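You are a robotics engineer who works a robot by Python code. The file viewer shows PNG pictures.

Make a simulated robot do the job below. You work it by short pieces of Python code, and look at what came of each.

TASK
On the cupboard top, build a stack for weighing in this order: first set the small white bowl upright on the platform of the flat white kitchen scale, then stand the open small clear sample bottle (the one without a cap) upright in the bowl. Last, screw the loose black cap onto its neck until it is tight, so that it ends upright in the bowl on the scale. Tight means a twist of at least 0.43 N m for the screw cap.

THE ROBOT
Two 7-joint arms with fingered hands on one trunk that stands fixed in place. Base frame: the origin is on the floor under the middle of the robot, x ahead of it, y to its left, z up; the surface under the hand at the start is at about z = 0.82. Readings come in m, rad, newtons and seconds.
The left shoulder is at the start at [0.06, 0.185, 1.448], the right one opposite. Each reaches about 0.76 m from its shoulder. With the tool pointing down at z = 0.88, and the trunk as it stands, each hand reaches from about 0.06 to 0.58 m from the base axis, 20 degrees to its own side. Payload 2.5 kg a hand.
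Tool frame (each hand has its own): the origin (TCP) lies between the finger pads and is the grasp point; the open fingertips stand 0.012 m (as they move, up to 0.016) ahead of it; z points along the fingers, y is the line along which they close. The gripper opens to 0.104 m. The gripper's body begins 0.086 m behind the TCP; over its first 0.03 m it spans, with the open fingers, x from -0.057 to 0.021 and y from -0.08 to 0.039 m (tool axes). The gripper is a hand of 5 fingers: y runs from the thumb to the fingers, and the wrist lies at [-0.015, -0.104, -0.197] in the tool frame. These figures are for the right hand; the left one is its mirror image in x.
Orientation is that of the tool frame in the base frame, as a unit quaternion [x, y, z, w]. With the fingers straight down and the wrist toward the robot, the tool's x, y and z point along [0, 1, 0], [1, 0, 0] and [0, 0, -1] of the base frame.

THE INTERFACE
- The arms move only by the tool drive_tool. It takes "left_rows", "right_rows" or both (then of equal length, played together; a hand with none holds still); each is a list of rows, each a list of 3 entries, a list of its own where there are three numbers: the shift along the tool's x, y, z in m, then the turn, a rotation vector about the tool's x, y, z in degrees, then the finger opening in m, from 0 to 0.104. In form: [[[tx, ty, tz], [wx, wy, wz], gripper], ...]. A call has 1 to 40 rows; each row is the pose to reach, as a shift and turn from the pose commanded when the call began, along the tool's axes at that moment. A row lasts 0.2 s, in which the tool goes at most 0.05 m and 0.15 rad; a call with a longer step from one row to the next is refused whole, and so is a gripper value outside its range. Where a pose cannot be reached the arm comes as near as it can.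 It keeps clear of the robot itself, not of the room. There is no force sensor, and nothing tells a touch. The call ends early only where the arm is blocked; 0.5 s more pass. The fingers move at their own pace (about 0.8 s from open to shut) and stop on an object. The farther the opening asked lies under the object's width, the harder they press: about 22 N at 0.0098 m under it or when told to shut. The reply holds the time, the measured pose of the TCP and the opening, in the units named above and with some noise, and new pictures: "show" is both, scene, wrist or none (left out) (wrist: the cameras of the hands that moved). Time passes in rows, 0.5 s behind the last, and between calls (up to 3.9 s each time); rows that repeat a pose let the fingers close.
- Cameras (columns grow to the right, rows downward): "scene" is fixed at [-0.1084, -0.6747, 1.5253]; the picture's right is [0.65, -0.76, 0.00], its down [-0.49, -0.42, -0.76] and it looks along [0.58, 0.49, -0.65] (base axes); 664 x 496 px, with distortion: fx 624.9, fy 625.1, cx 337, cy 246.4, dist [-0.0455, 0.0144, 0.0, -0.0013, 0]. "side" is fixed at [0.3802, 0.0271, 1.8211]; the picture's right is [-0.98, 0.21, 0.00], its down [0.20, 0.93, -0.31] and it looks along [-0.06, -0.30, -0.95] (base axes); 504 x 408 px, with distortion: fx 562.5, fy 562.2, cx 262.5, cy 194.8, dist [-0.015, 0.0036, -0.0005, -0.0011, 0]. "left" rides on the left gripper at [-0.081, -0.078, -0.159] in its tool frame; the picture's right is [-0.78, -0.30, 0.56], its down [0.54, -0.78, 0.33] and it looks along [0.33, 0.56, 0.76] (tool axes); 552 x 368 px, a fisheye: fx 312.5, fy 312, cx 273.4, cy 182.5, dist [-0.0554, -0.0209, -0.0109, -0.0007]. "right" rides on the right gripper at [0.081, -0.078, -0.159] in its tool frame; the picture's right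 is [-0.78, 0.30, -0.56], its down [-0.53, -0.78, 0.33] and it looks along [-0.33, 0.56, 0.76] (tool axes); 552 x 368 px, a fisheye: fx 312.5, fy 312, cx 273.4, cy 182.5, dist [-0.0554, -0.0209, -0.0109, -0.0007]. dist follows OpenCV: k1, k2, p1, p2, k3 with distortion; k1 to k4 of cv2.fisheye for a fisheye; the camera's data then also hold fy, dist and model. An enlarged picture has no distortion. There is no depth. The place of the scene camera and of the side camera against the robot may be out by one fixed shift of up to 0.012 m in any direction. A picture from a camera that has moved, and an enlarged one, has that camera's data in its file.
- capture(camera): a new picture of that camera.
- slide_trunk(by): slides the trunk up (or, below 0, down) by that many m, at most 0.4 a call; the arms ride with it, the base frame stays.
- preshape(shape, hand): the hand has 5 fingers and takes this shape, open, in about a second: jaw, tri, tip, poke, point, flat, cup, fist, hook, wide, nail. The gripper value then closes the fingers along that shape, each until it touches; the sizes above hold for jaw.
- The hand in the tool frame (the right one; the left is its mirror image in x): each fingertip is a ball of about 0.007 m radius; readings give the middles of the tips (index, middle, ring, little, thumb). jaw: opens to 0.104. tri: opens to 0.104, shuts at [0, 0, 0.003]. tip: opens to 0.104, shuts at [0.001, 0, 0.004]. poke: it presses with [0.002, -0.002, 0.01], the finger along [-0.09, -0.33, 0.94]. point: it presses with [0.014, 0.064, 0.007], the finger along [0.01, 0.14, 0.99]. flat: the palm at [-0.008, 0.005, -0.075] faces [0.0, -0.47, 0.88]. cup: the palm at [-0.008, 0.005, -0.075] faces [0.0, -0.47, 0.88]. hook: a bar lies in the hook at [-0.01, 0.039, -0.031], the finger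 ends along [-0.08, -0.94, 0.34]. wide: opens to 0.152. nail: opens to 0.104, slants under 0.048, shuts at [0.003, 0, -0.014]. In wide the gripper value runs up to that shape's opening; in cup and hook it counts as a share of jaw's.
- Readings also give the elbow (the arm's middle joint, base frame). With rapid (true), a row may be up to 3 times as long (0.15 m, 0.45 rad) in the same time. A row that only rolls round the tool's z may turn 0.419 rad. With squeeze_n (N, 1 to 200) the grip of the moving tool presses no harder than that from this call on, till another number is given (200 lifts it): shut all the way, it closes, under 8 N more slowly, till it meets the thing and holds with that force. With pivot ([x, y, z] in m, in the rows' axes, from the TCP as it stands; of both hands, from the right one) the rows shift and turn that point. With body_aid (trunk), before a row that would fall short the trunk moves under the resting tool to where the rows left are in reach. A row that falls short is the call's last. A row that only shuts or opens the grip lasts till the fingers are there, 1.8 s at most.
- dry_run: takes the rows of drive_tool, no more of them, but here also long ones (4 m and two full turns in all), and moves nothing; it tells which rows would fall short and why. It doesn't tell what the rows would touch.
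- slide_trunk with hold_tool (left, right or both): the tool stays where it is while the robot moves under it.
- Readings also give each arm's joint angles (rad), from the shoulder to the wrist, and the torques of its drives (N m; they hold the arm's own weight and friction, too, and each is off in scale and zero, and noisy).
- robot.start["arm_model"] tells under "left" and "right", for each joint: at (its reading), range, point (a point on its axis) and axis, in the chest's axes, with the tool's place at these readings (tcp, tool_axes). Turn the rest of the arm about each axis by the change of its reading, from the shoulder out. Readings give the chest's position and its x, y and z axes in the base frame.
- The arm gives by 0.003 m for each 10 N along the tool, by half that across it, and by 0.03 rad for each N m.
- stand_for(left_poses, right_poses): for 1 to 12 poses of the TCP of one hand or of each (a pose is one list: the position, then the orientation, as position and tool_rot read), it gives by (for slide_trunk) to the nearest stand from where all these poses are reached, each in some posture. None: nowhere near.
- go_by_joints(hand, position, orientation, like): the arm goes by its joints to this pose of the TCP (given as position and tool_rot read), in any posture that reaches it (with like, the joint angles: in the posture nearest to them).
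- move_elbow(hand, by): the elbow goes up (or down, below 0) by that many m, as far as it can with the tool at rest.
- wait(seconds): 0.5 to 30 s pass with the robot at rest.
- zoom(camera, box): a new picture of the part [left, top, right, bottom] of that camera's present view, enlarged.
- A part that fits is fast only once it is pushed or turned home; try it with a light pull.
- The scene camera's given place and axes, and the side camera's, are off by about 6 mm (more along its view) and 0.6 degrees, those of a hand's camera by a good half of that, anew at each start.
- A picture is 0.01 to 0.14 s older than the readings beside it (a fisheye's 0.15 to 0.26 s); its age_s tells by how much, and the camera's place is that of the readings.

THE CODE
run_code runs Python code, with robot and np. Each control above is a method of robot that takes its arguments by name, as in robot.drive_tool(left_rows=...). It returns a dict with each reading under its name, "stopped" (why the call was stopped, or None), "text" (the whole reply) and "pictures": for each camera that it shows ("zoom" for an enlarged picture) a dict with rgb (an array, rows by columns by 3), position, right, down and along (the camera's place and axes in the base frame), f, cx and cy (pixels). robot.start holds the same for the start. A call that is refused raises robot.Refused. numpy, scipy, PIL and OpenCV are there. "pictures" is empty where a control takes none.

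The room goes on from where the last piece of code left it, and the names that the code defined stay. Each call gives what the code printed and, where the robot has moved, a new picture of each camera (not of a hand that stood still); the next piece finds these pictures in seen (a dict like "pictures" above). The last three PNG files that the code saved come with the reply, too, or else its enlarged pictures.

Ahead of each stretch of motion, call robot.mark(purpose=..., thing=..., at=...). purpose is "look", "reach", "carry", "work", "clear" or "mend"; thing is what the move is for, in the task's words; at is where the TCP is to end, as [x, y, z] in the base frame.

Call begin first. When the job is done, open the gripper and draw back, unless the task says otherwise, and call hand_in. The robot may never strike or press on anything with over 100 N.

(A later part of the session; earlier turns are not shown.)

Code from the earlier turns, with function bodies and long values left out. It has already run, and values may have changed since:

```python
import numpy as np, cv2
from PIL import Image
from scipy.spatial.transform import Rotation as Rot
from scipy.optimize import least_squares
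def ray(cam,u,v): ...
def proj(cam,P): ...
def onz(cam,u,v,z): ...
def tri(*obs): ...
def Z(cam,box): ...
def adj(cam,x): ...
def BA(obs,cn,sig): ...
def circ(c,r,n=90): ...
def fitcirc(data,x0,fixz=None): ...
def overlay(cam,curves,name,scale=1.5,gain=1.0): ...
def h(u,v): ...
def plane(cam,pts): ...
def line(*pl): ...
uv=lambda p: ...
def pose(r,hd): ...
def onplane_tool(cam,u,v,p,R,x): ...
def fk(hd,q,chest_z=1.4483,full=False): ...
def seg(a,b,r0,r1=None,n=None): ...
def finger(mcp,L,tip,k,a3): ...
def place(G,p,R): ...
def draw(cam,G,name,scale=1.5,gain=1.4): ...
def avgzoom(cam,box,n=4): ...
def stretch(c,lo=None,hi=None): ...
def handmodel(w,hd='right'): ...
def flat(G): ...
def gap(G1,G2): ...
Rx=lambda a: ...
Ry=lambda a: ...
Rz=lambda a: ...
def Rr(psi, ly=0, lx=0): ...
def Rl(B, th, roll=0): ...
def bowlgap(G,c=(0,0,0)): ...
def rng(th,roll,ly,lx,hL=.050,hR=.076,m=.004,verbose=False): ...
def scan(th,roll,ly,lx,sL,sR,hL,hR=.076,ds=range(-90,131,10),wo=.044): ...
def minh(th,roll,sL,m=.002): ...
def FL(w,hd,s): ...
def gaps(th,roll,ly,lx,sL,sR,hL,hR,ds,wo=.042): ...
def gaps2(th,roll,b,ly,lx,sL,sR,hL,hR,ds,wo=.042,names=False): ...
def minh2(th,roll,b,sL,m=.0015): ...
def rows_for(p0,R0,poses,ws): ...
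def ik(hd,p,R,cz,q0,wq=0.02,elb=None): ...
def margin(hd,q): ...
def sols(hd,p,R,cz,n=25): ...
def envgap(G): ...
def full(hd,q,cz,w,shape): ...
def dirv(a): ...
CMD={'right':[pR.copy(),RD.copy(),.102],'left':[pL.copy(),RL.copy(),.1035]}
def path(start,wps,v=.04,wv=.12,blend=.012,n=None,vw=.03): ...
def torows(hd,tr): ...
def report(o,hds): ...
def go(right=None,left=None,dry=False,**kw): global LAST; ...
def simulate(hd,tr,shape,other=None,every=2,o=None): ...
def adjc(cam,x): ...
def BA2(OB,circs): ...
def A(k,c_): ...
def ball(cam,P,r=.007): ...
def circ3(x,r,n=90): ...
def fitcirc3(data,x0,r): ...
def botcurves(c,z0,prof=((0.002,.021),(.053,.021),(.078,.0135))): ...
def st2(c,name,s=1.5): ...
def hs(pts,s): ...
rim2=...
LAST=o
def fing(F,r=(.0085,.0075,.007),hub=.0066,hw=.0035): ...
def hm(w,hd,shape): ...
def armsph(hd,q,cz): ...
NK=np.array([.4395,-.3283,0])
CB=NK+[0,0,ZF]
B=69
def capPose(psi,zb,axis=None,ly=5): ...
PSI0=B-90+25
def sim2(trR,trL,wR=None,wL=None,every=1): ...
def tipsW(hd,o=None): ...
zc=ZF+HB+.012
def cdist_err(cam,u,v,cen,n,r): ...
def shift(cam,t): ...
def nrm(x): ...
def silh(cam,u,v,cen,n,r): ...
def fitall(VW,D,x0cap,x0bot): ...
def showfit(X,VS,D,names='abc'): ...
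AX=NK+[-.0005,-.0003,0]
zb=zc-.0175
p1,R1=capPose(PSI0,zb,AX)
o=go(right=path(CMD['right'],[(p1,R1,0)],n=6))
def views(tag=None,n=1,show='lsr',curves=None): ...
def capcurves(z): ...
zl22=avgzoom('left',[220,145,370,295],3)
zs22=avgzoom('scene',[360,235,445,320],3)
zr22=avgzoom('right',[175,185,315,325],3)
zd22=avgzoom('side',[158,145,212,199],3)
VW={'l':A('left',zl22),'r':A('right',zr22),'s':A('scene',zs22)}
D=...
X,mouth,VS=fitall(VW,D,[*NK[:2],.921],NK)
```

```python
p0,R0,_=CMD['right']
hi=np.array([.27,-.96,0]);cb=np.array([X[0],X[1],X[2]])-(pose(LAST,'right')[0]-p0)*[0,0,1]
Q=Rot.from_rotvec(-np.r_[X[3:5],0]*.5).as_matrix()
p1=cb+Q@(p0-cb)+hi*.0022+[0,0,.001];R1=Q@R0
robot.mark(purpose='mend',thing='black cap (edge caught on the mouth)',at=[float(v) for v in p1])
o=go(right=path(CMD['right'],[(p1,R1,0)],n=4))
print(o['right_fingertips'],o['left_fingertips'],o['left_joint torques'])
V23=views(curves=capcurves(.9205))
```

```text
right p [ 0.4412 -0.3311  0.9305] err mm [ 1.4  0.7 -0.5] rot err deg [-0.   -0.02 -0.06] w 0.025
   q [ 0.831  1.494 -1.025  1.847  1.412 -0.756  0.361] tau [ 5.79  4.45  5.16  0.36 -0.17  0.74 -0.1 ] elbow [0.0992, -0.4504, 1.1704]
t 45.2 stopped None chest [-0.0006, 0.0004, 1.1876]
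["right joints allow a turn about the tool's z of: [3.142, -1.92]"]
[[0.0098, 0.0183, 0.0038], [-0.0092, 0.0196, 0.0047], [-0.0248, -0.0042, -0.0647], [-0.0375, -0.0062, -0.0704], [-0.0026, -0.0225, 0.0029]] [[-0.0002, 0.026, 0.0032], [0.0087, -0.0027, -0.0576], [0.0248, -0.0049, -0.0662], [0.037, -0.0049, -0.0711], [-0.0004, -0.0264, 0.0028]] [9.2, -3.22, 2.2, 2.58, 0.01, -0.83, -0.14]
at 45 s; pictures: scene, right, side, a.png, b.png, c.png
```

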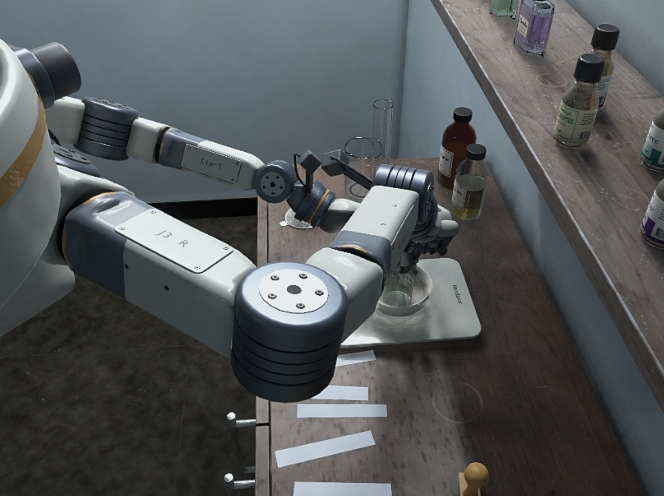

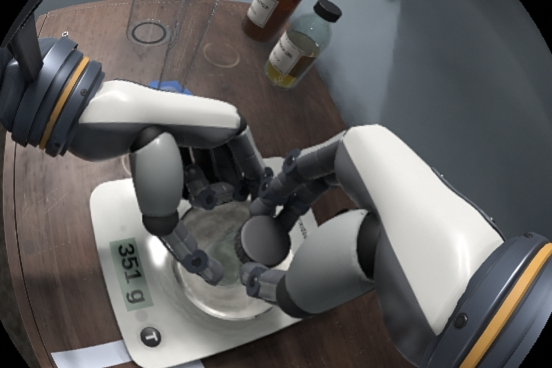

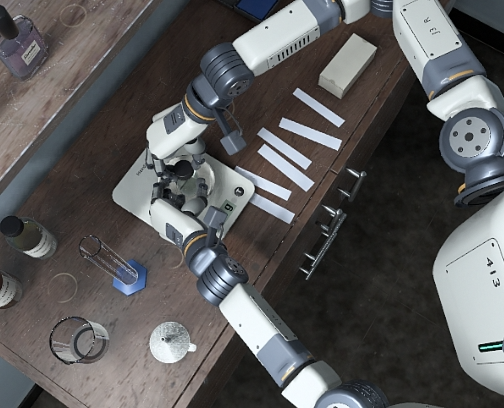

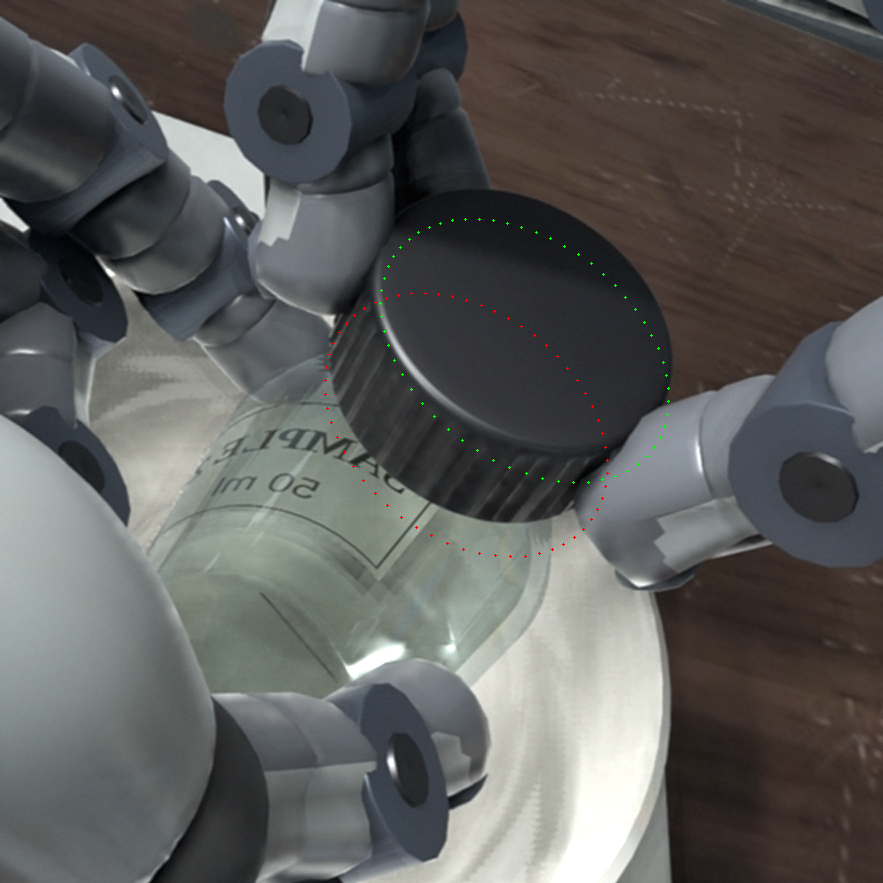

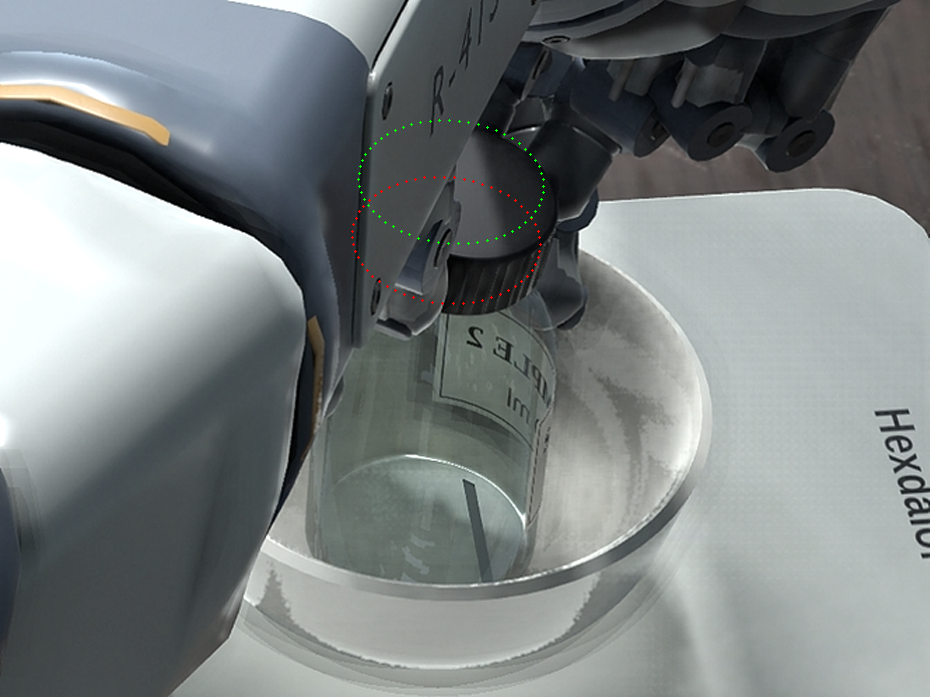

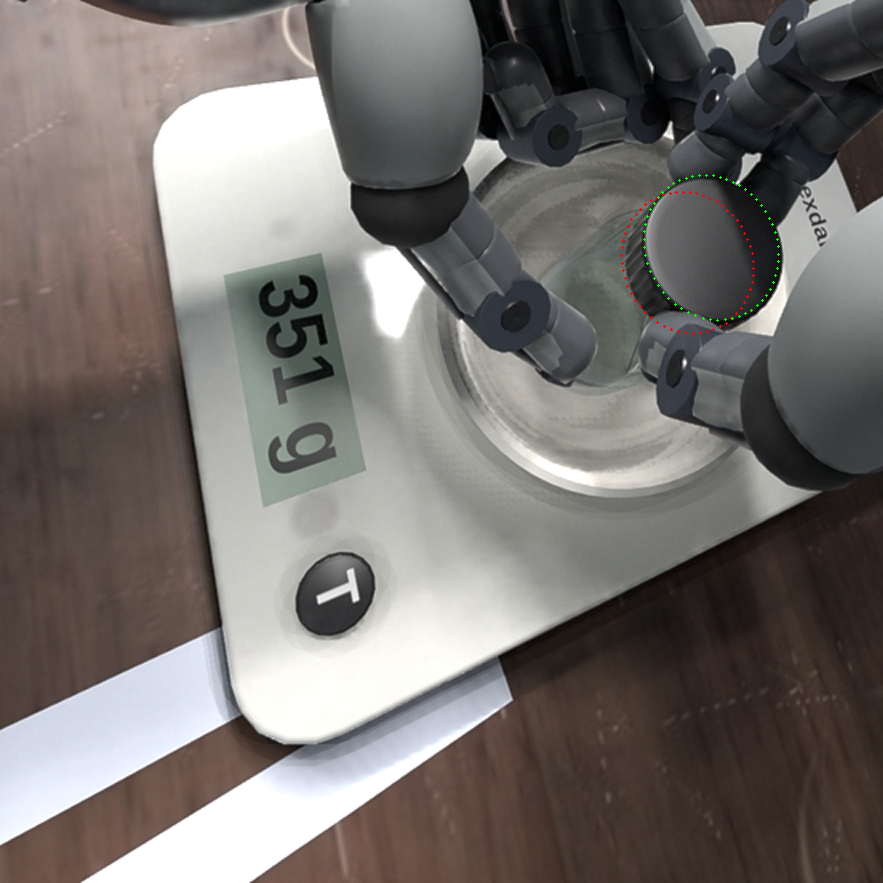

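```python
from scipy.ndimage import map_coordinates,gaussian_filter
def occluded(cam,P,G,grow=.0012):
    a,_=flat(G);o_=cam['position'];d=P-o_;L=np.linalg.norm(d,axis=1);d=d/L[:,None]
    t=d@(a[:,:3]-o_).T;dist2=np.sum((a[:,:3]-o_)**2,1)[None]-t**2
    return ((dist2<(a[:,3]+grow)[None]**2)&(t<L[:,None]+.002)).any(1)
def snap(cam,P,Pout,rng_px,sign=1,minc=6):
    g=gaussian_filter(cam['rgb'].astype(float).mean(2),.8);u=proj(cam,P);n=proj(cam,Pout)-u;n/=np.linalg.norm(n,axis=1)[:,None]
    s=np.arange(-rng_px,rng_px+.01,.25);out=[]
    for a,b in zip(u,n):
        q=a+s[:,None]*b
        if q.min()<2 or q[:,0].max()>g.shape[1]-3 or q[:,1].max()>g.shape[0]-3:continue
        v=np.log(map_coordinates(g,[q[:,1],q[:,0]],order=1)+25);gr=np.gradient(v,.25)*100;gr=np.abs(gr) if sign==0 else gr*sign;i=gr.argmax()
        if gr[i]>minc and 0<i<len(s)-1:out.append(tuple(q[i]))
    return out
def handsG(o=None):
    o=o or LAST;cz=o['chest position'][2];G={}
    for hd,sh in(('right','tri'),('left','tip')):
        p,R=pose(o,hd);w=round(o[hd+'_gripper_width']+.002,3)
        for k,v in {**place(hm(w,hd,sh),p,R),**armsph(hd,o[hd+'_joint angles'],cz)}.items():G[hd+k]=v
    return G
def autocap(Vw,x0,t0=None,it=(5,2.5,1.5),verbose=True):
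    """x: cap bottom centre, tilt; view shifts come from the bowl rim"""
    G=handsG();ks=list(Vw);x=np.r_[x0,rim2[:2],np.zeros(3*len(ks))]
    if t0:
        for i,k in enumerate(ks):x[7+3*i:10+3*i]=t0.get(k,0)
    ez=np.array([0,0,1.]);Hc=.0135
    for rg in it:
        O={}
        for i,k in enumerate(ks):
            cam=shift(Vw[k],x[7+3*i:10+3*i]);n=nrm(x[3:5]);top=x[:3]+n*(Hc-.0004);px=cam['f']/np.linalg.norm(x[:3]-cam['position'])*.0005*rg
            vd=x[:3]-cam['position'];vd-=n*(vd@n);vd/=np.linalg.norm(vd)
            T=circ3(np.r_[top,x[3:5]],.0159,72);far=((T-top)@vd>.003)&~occluded(cam,T,G)
            Bm=circ3(x[:5],.0162,72);near=((Bm-x[:3])@vd<-.003)&~occluded(cam,Bm,G)
            rc=np.r_[x[5:7],rim2[2]];Rm=circ(rc,.0497,120);Gc={**G,'cap':np.array([np.r_[x[:3]+n*.007,.019]]),'b':seg(CB+[0,0,.03],CB+[0,0,.06],.022)}
            vr=rc-cam['position'];vr[2]=0;vr/=np.linalg.norm(vr);ok=~occluded(cam,Rm,Gc,.003)
            O[k]=(snap(cam,T[far],T[far]+(T[far]-top)*.05,px),snap(cam,Bm[near],Bm[near]+(Bm[near]-x[:3])*.05,px),snap(cam,Rm[ok],Rm[ok]+(Rm[ok]-rc)*.02,min(px,px/rg*2.5),-1,2.5))
        def res(x):
            r_=[];n=nrm(x[3:5])
            for i,k in enumerate(ks):
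                t=x[7+3*i:10+3*i];cam=shift(Vw[k],t);sg=.0003 if k in'sd' else .0002;r_+=list(t/(.0004 if k in'sd' else .0015))
                r_+=[cdist_err(cam,u,v,x[:3]+n*(Hc-.0004),n,.0159)/sg for u,v in O[k][0]]+[cdist_err(cam,u,v,x[:3],n,.0162)/sg for u,v in O[k][1]]
                r_+=[cdist_err(cam,u,v,np.r_[x[5:7],rim2[2]],ez,.0497)/sg/2 for u,v in O[k][2]]
            return np.array(r_)
        s=least_squares(res,x,loss='soft_l1',x_scale=1e-3);x=s.x
    if verbose:print('cap bottom',x[:3],'tilt',np.degrees(x[3:5]).round(1),'rim',x[5:7],'med res',np.median(np.abs(s.fun)).round(2),{k:(tuple(len(a) for a in O[k]),(x[7+3*i:10+3*i]*1000).round(1).tolist()) for i,k in enumerate(ks)})
    return x,{k:shift(Vw[k],x[7+3*i:10+3*i]) for i,k in enumerate(ks)},O
def capviews(n=2):
    return {'l':A('left',avgzoom('left',[220,145,370,295],n)),'r':A('right',avgzoom('right',[175,185,315,325],n)),'s':A('scene',avgzoom('scene',[360,235,445,320],n)),'d':A('side',avgzoom('side',[152,142,220,212],n))}
def showcap(x,VS,O,ks='lrd'):
    cv=[circ3(x[:5],.0162,50),circ3(np.r_[x[:3]+nrm(x[3:5])*.0131,x[3:5]],.0159,50)]
    for k,nm in zip(ks,'abc'):
        sc=1.6 if VS[k]['rgb'].shape[1]<600 else 1.4;im=overlay(stretch(VS[k],0,200),cv,None,sc)
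        for L in O[k]:
            for u,v in L:cv2.circle(im,(int((u+.5)*sc),int((v+.5)*sc)),2,(255,255,0),1)
        Image.fromarray(im).save(nm+'.png')
Vw=capviews()
xc,VS,O=autocap(Vw,[.4402,-.3315,.9205,np.radians(-4),np.radians(-1)],{'l':[-.0012,-.0003,0]})
showcap(xc,VS,O)
```

```text
cap bottom [ 0.4393 -0.3298  0.9203] tilt [9.  1.1] rim [ 0.441  -0.3278] med res 0.19 {'l': ((0, 0, 0), [0.0, -0.0, -0.0]), 'r': ((0, 0, 0), [-0.0, 0.0, 0.0]), 's': ((5, 13, 24), [0.2, -0.2, 0.1]), 'd': ((30, 24, 33), [-0.2, 0.2, -0.3])}
at 45 s; pictures: a.png, b.png, c.png
```

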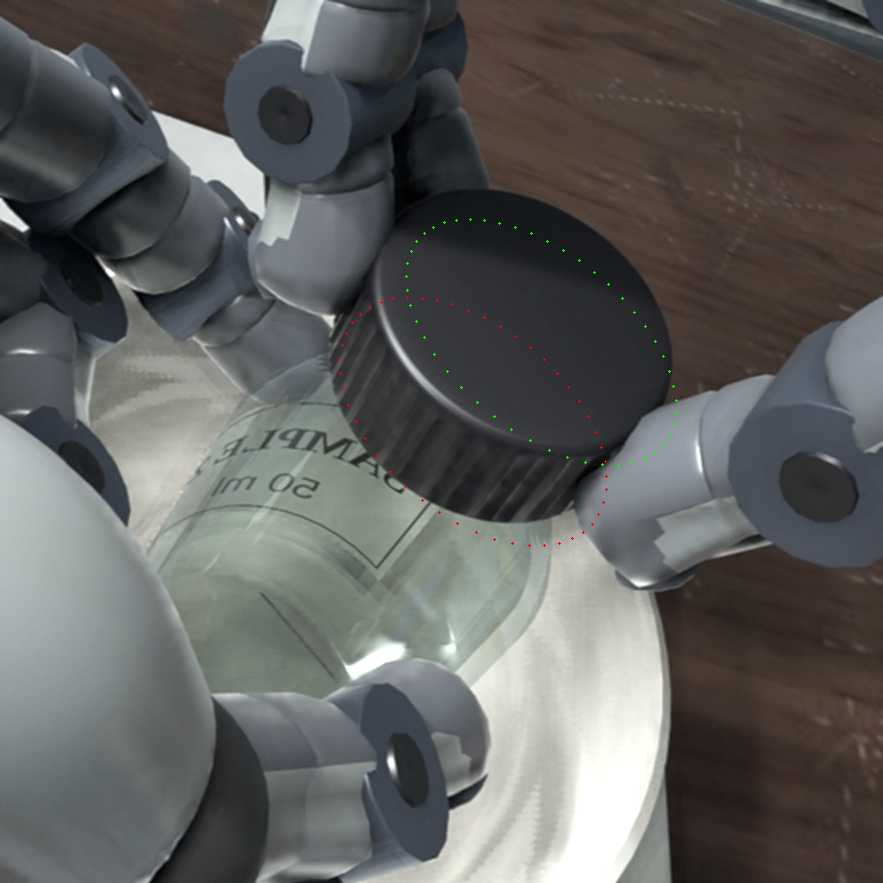

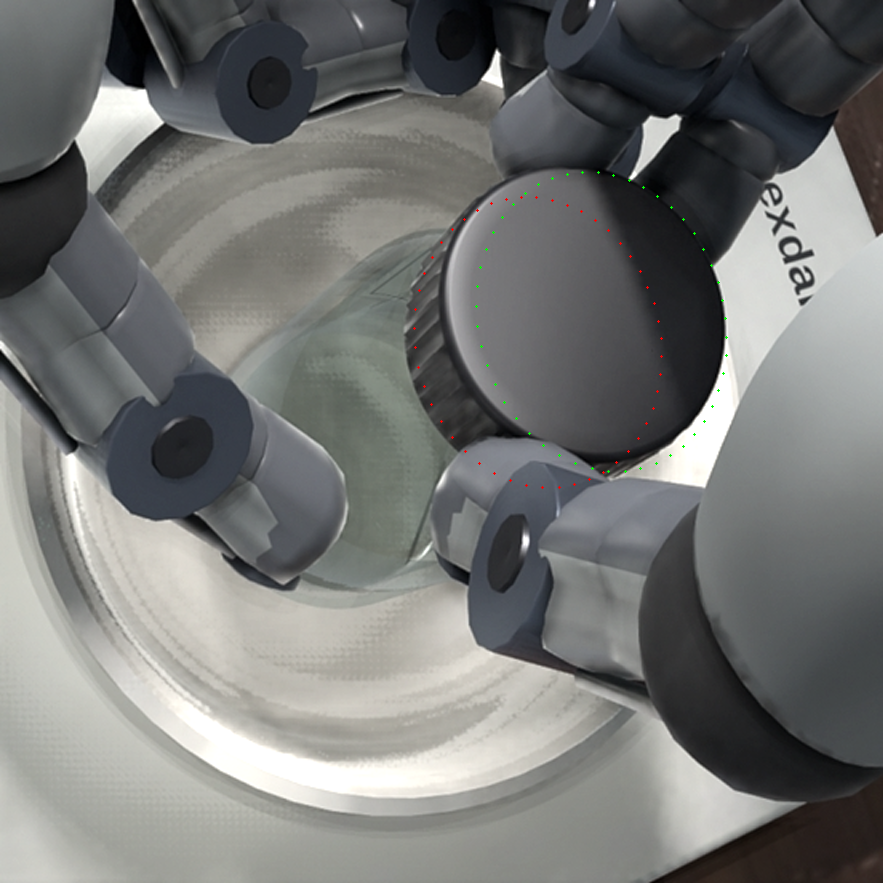

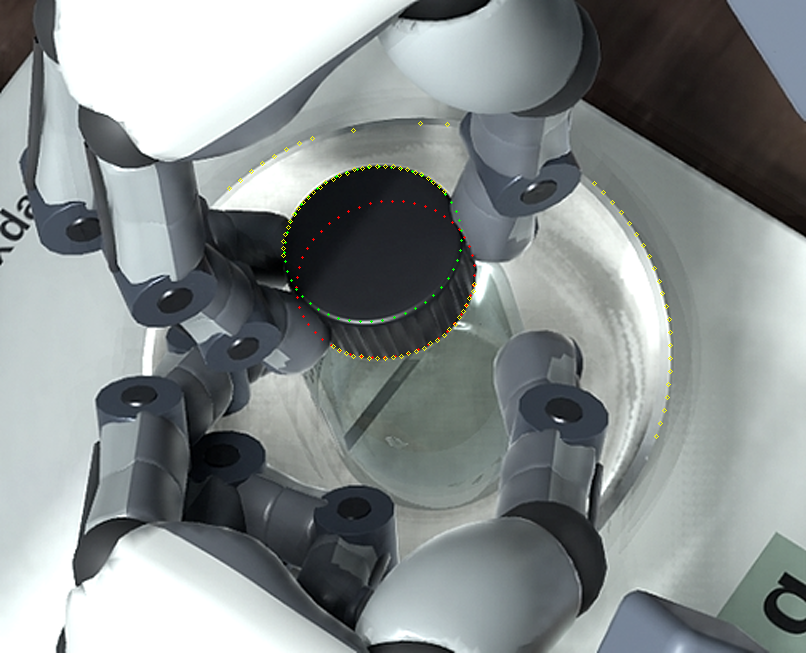

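```python
o=robot.wait(seconds=0.5);LAST=o;report(o,CMD)
print(o['right_fingertips'],o['left_fingertips'])
_hG=handsG
def handsG(o=None):return {k:v for k,v in _hG(o).items() if not k.endswith('cam')}
Vw=capviews()
print({k:v['age_s'] for k,v in Vw.items()})
xc,VS,O=autocap(Vw,[.4395,-.330,.9203,np.radians(5),np.radians(1)],{'l':[-.0012,-.0003,0]})
showcap(xc,VS,O)
```

```text
right p [ 0.4416 -0.331   0.9302] err mm [ 1.8  0.8 -0.8] rot err deg [-0.   -0.02 -0.06] w 0.0244
   q [ 0.829  1.492 -1.025  1.845  1.412 -0.754  0.36 ] tau [ 6.29  5.06  5.3   0.48 -0.15  0.78 -0.02] elbow [0.0992, -0.4504, 1.1704]
left p [ 0.4426 -0.3232  0.8958] err mm [ 0.9 -0.5 -0.7] rot err deg [ 0.01  0.05 -0.09] w 0.0349
   q [ 1.016 -0.271 -1.503  0.78  -1.639  0.241 -2.435] tau [ 9.29 -3.3   2.47  2.59  0.1  -0.91 -0.1 ] elbow [0.2762, 0.0961, 1.0542]
t 45.7 stopped None chest [-0.0007, 0.0005, 1.1877]
[[0.0098, 0.0183, 0.0038], [-0.0092, 0.018, 0.0041], [-0.0248, -0.0042, -0.0647], [-0.0375, -0.0062, -0.0704], [-0.0007, -0.0218, 0.0028]] [[-0.0002, 0.026, 0.0032], [0.0087, -0.0027, -0.0576], [0.0248, -0.0049, -0.0662], [0.037, -0.0049, -0.0711], [-0.0004, -0.0264, 0.0028]]
{'l': 0.242, 'r': 0.175, 's': 0.032, 'd': 0.03}
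cap bottom [ 0.4397 -0.3296  0.9192] tilt [8.9 2.2] rim [ 0.441 -0.328] med res 0.31 {'l': ((25, 28, 15), [-1.7, 0.3, 0.5]), 'r': ((25, 20, 25), [-0.0, -0.9, -0.1]), 's': ((7, 13, 24), [0.2, -0.4, -0.1]), 'd': ((28, 26, 34), [-0.1, 0.4, -0.1])}
at 46 s; pictures: scene, side, a.png, b.png, c.png
```

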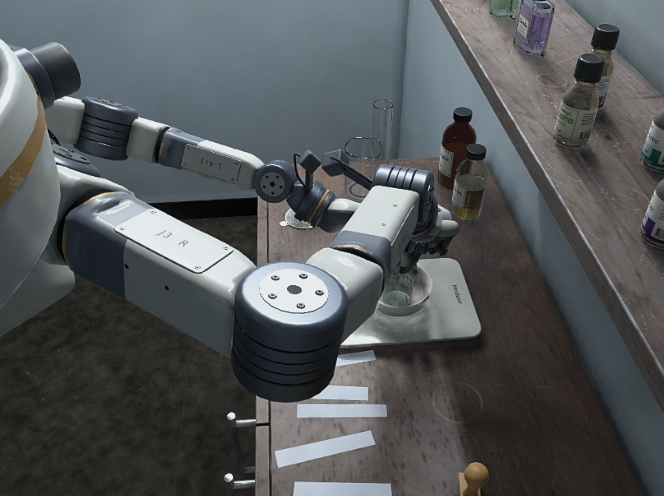

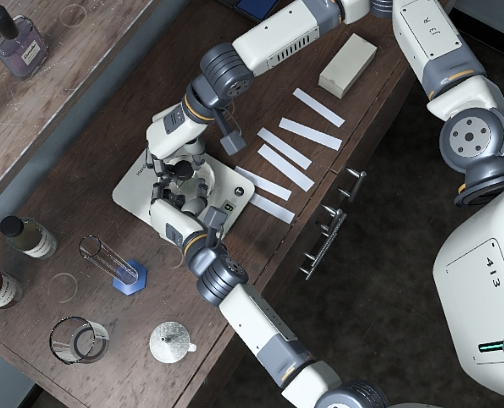

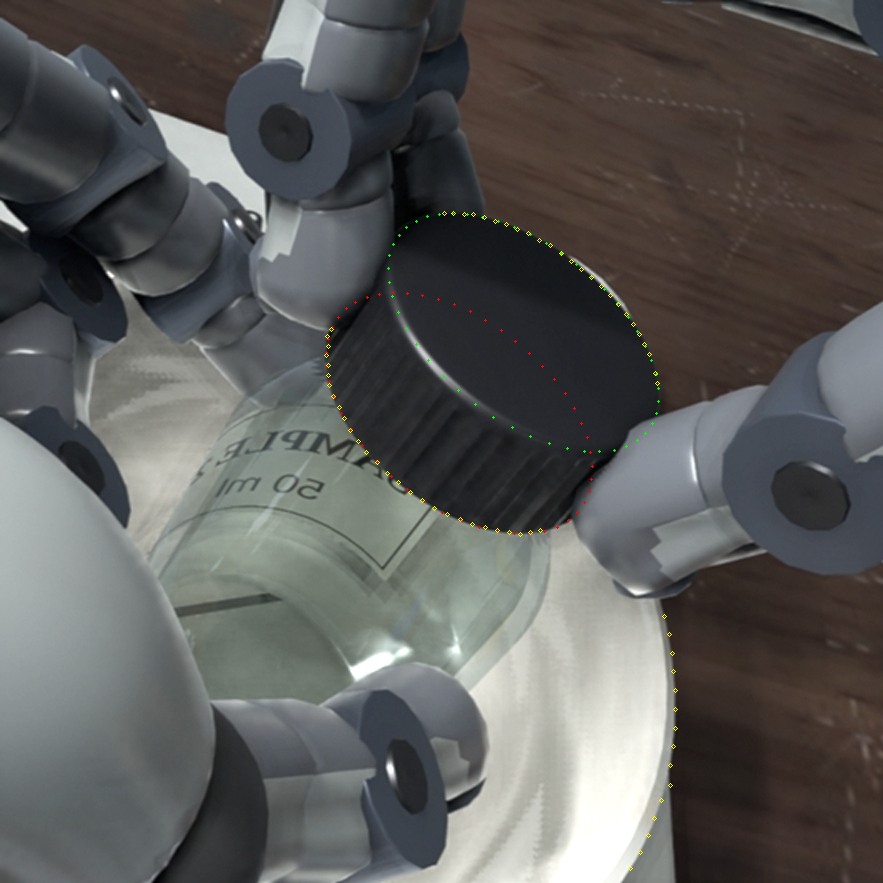

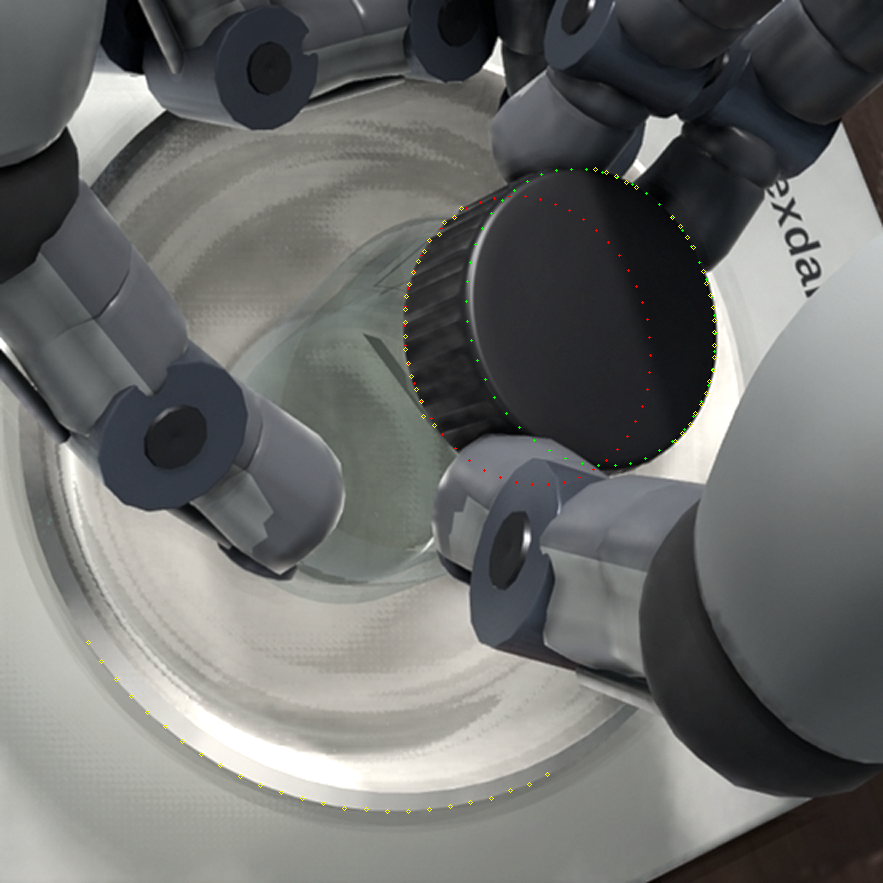

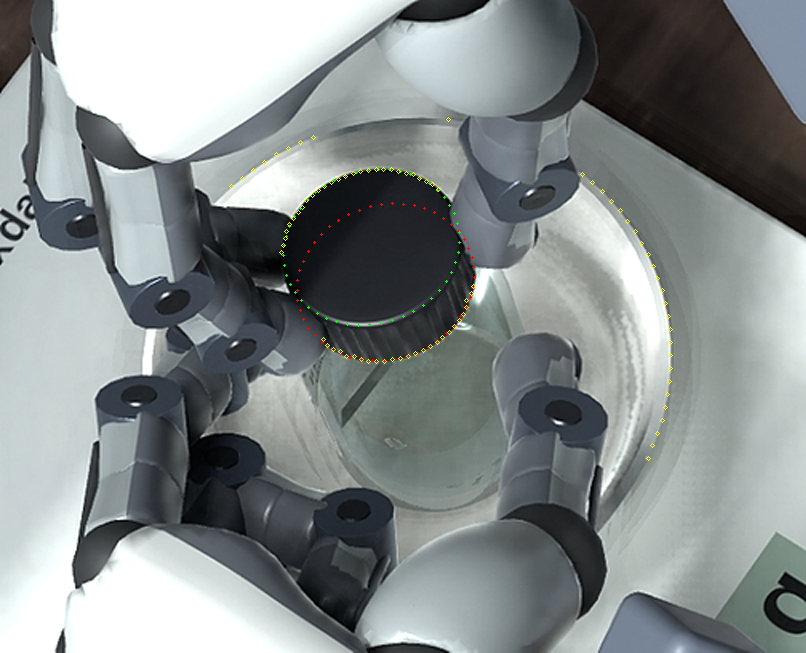

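```python
p0,R0,_=CMD['right']
capT=R0.T@(xc[:3]-p0);print(capT)
AX=np.array([.4398,-.3296,0])
zb=xc[2]-.003
p1,R1=capPose(PSI0,zb,AX,ly=2.5)
robot.mark(purpose='carry',thing='black cap',at=[float(v) for v in p1])
o=go(right=path(CMD['right'],[(p1,R1,0)],n=5))
o=robot.wait(seconds=0.5);LAST=o;report(o,CMD)
Vw=capviews()
xc,VS,O=autocap(Vw,[*AX[:2],zb,np.radians(2),0],{'l':[-.0015,0,0]})
showcap(xc,VS,O)
```

```text
[0.0003 0.0002 0.012 ]
right p [ 0.4394 -0.329   0.9279] err mm [-0.2  1.4 -0.3] rot err deg [-0.14 -0.17 -0.19] w 0.0236
   q [ 0.827  1.482 -1.028  1.934  1.171 -0.803  0.52 ] tau [ 6.45  4.8   5.37  0.7  -0.19  0.66 -0.03] elbow [0.0968, -0.4502, 1.1678]
t 47.0 stopped None chest [-0.0007, 0.0005, 1.1877]
["right joints allow a turn about the tool's z of: [2.793, -2.967]"]
right p [ 0.4395 -0.3291  0.928 ] err mm [-0.1  1.3 -0.2] rot err deg [-0.15 -0.01 -0.19] w 0.0236
   q [ 0.827  1.482 -1.028  1.934  1.173 -0.801  0.52 ] tau [ 6.51  4.33  5.26  0.67 -0.23  0.63 -0.03] elbow [0.0968, -0.4502, 1.1678]
left p [ 0.4424 -0.3233  0.8958] err mm [ 0.7 -0.6 -0.7] rot err deg [ 0.01  0.05 -0.09] w 0.0353
   q [ 1.016 -0.269 -1.503  0.78  -1.639  0.241 -2.435] tau [ 9.41 -3.89  2.3   2.65  0.1  -1.   -0.06] elbow [0.2762, 0.0961, 1.0542]
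t 47.5 stopped None chest [-0.0007, 0.0005, 1.1877]
cap bottom [ 0.4394 -0.3299  0.9163] tilt [0.8 0.1] rim [ 0.4409 -0.3281] med res 0.27 {'l': ((27, 26, 14), [-1.7, 0.6, 0.5]), 'r': ((28, 20, 24), [0.4, -0.4, -0.8]), 's': ((5, 18, 30), [0.2, -0.4, -0.0]), 'd': ((30, 23, 23), [-0.1, 0.4, -0.2])}
at 48 s; pictures: scene, right, side, a.png, b.png, c.png
```

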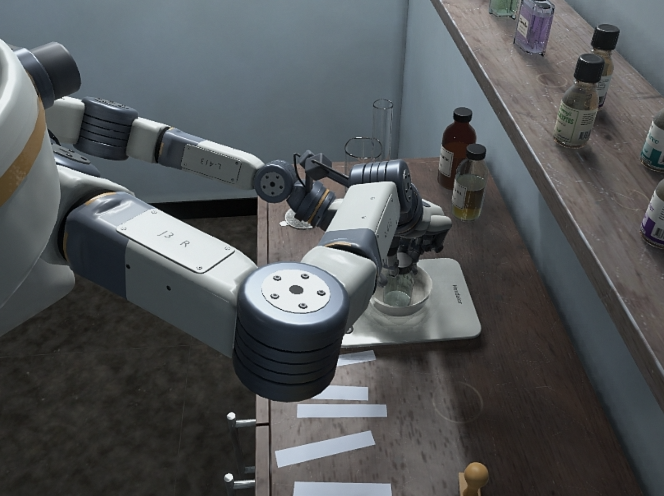

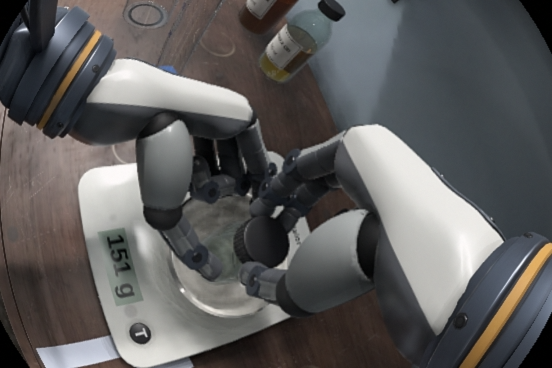

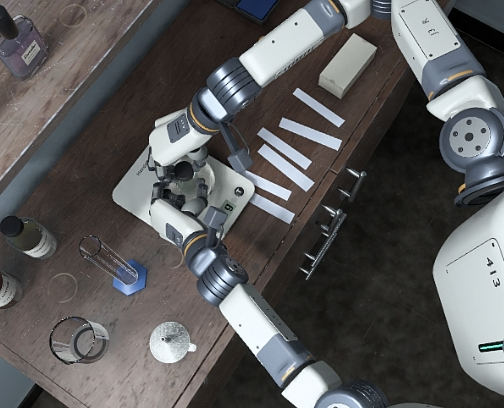

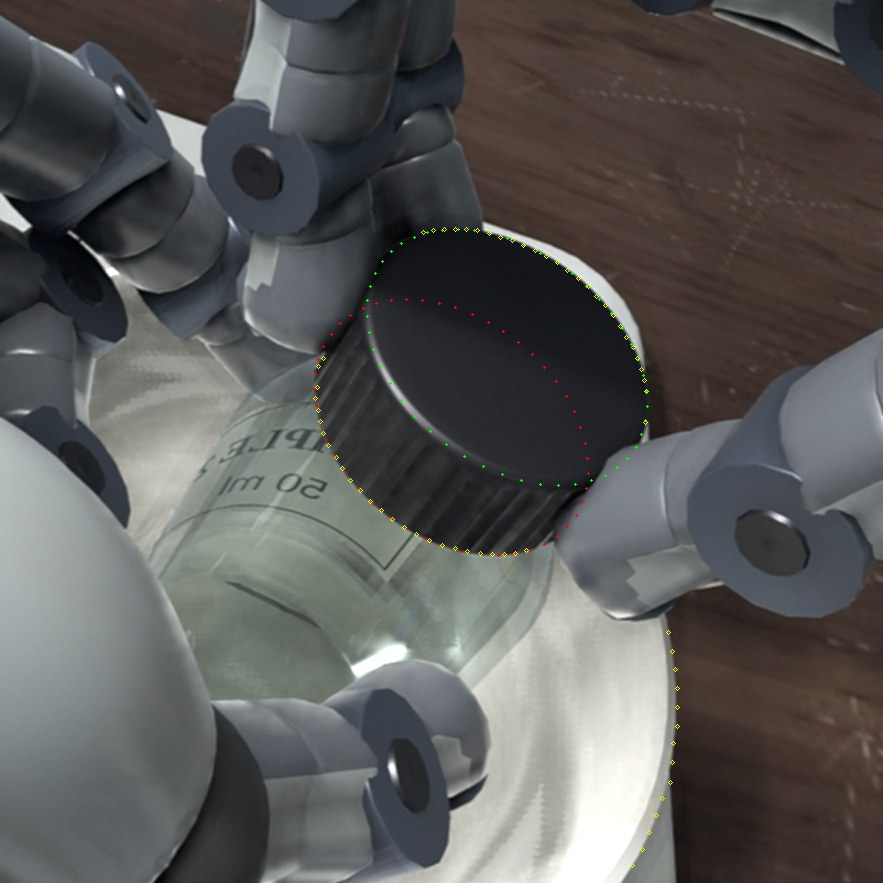

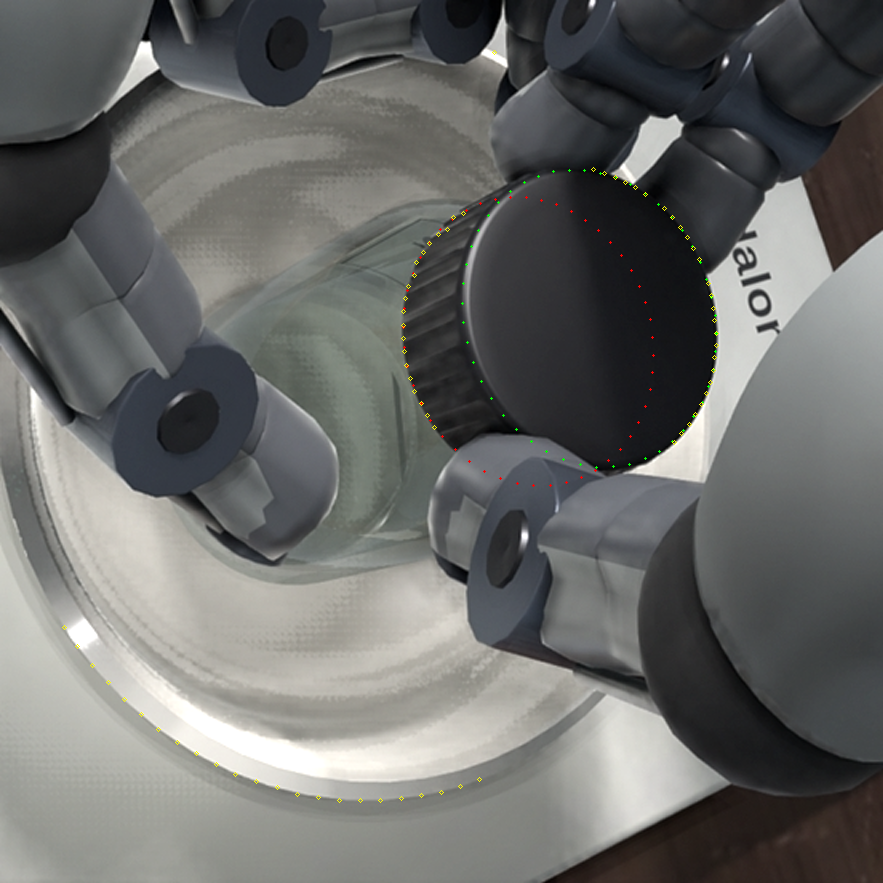

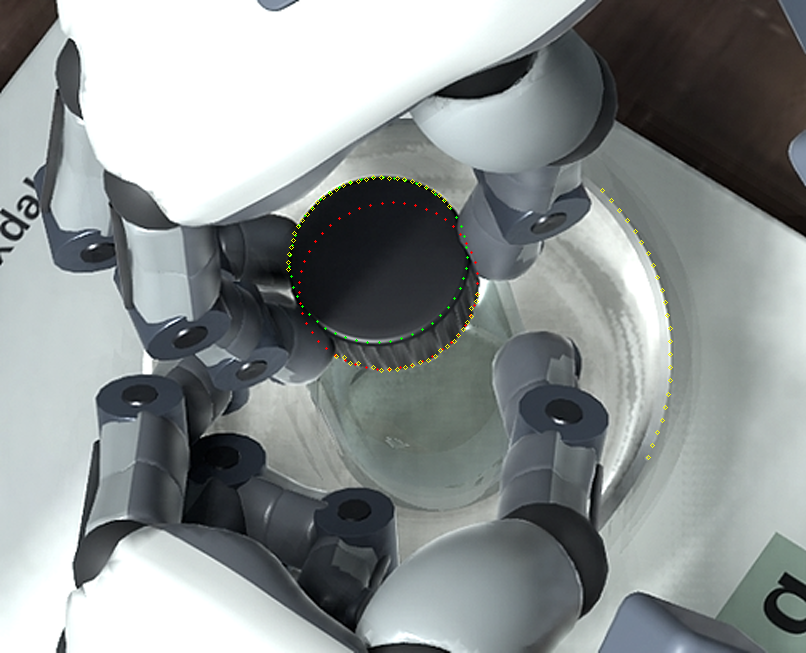

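```python
zb-=.003
p1,R1=capPose(PSI0,zb,AX,ly=2.5)
robot.mark(purpose='work',thing='black cap',at=[float(v) for v in p1])
o=go(right=path(CMD['right'],[(p1,R1,0)],n=3))
Vw=capviews()
xc,VS,O=autocap(Vw,[*AX[:2],zb+.001,0,0],{'l':[-.0015,0,0]})
showcap(xc,VS,O,'l')
GLh=full('left',LAST['left_joint angles'],1.1877,.038,'tip')
q=np.array(LAST['right_joint angles'])
for ly in(2.5,5,7):
  out=[]
  for d in range(30,-56,-5):
    p,R=capPose(B-90+d,zb,AX,ly);q,e=ik('right',p,R,1.1877,q);G=full('right',q,1.1877,.03,'tri')
    out.append('%d:%.0f/%.0f'%(d,1e3*gap({k:G[k] for k in('idx','mid','thumb')},GLh)[0],1e3*gap({k:G[k] for k in('fore','j6','wrist','cam')},GLh)[0]))
  print(ly,' '.join(out))
```

```text
right p [ 0.4398 -0.3288  0.9274] err mm [0.2 1.6 2.2] rot err deg [-0.14 -0.17 -0.19] w 0.0236
   q [ 0.826  1.48  -1.03   1.932  1.169 -0.798  0.522] tau [ 5.03  3.56  4.26  0.44 -0.44  0.39  0.01] elbow [0.0968, -0.4502, 1.1678]
t 48.3 stopped None chest [-0.0009, 0.0007, 1.1878]
["right joints allow a turn about the tool's z of: [2.793, -2.967]"]
cap bottom [ 0.4396 -0.3295  0.9164] tilt [ 0.9 -0.1] rim [ 0.441 -0.328] med res 0.28 {'l': ((28, 27, 13), [-1.6, 0.7, 0.7]), 'r': ((27, 20, 26), [-0.4, -1.5, 1.1]), 's': ((9, 17, 29), [0.3, -0.3, -0.0]), 'd': ((31, 22, 22), [-0.1, 0.3, -0.2])}
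2.5 30:6/56 25:6/46 20:6/37 15:6/28 10:6/20 5:7/13 0:7/9 -5:7/5 -10:7/3 -15:7/6 -20:8/13 -25:8/21 -30:8/27 -35:8/26 -40:8/18 -45:8/11 -50:9/4 -55:10/-1
5 30:5/62 25:6/53 20:6/44 15:6/35 10:7/28 5:7/21 0:7/17 -5:7/12 -10:7/9 -15:8/9 -20:9/13 -25:8/20 -30:8/27 -35:8/32 -40:8/25 -45:8/17 -50:9/9 -55:10/3
7 30:5/67 25:6/58 20:7/50 15:7/42 10:8/34 5:8/28 0:7/23 -5:7/19 -10:8/14 -15:8/13 -20:9/15 -25:8/19 -30:8/26 -35:8/33 -40:8/30 -45:8/22 -50:9/14 -55:10/6
at 48 s; pictures: scene, side, a.png
```

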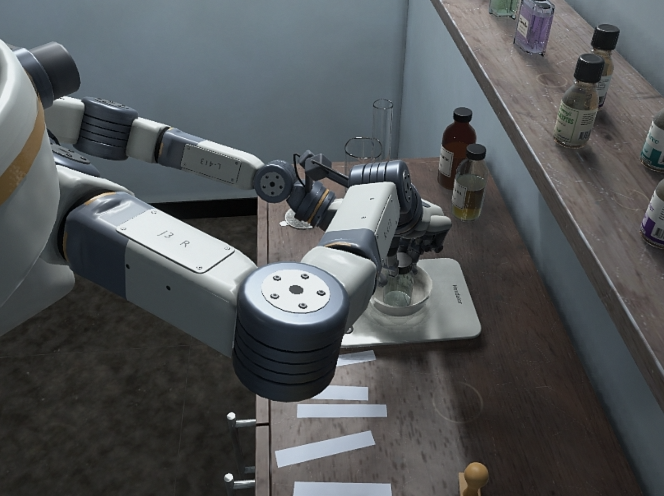

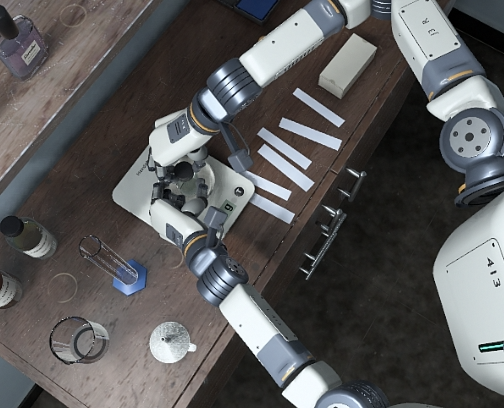

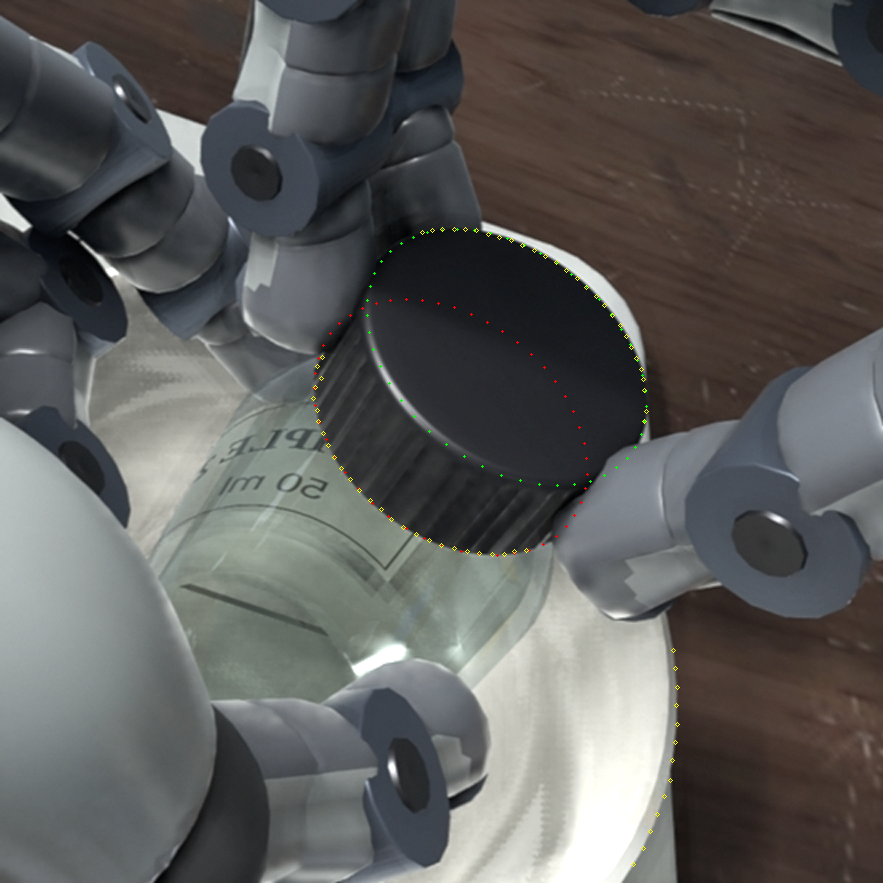

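```python
def ease(n):
    t=np.linspace(0,1,401);vel=np.minimum(1,np.minimum(t,1-t)/.15+.15);u=np.cumsum(vel);u=(u-u[0])/(u[-1]-u[0]);return np.interp(np.arange(1,n+1)/n,t,u)
def stroke(d0,d1,z0,z1,ly0,ly1,w,n=None):
    n=n or int(np.ceil(abs(d1-d0)/7.0))
    return [(*capPose(B-90+d0+(d1-d0)*u,z0+(z1-z0)*u,AX,ly0+(ly1-ly0)*min(1,u*2.5)),w) for u in ease(n)]
tr=stroke(25,-48,zb,zb+.0004,2.5,5.5,0)
zb+=.0004
print(max(Rot.from_matrix(a[1].T@b[1]).magnitude() for a,b in zip(tr[:-1],tr[1:])))
robot.mark(purpose='work',thing='black cap',at=[float(v) for v in tr[-1][0]])
o=go(right=tr)
print(o['right_fingertips'],o['left_fingertips'],o['left_joint torques'],o['left_position'])
Vw=capviews()
xc,VS,O=autocap(Vw,[*AX[:2],.916,0,0],{'l':[-.0016,.0006,.0006]})
showcap(xc,VS,O,'lr')
```

```text
0.13058767494951393
right p [ 0.439  -0.33    0.9259] err mm [ 0.6 -0.1  0.4] rot err deg [ 0.06 -0.2   0.11] w 0.0251
   q [ 0.929  1.107 -1.054  1.991  0.658 -1.791  1.955] tau [ 7.12  2.59  3.96  0.94 -0.33 -0.29  0.01] elbow [0.1717, -0.4189, 1.115]
t 50.8 stopped None chest [0.0002, -0.0, 1.1874]
["right joints allow a turn about the tool's z of: [1.222, -1.396]"]
[[0.0098, 0.0183, 0.0038], [-0.009, 0.0173, 0.0031], [-0.0248, -0.0042, -0.0647], [-0.0375, -0.0062, -0.0704], [-0.0007, -0.0218, 0.0028]] [[-0.0002, 0.0241, 0.0036], [0.0087, -0.0027, -0.0576], [0.0248, -0.0049, -0.0662], [0.037, -0.0049, -0.0711], [-0.0004, -0.0264, 0.0028]] [9.43, -4.15, 2.77, 2.29, 0.16, -1.26, -0.04] [0.4422, -0.323, 0.8958]
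cap bottom [ 0.4388 -0.3291  0.9152] tilt [-0.9 -0.6] rim [ 0.4409 -0.328 ] med res 0.23 {'l': ((11, 10, 17), [-1.7, 0.8, 0.6]), 'r': ((31, 20, 10), [-0.2, -2.3, -0.6]), 's': ((0, 21, 21), [0.3, -0.3, 0.1]), 'd': ((9, 2, 8), [-0.2, 0.4, -0.1])}
at 51 s; pictures: scene, right, side, a.png, b.png
```

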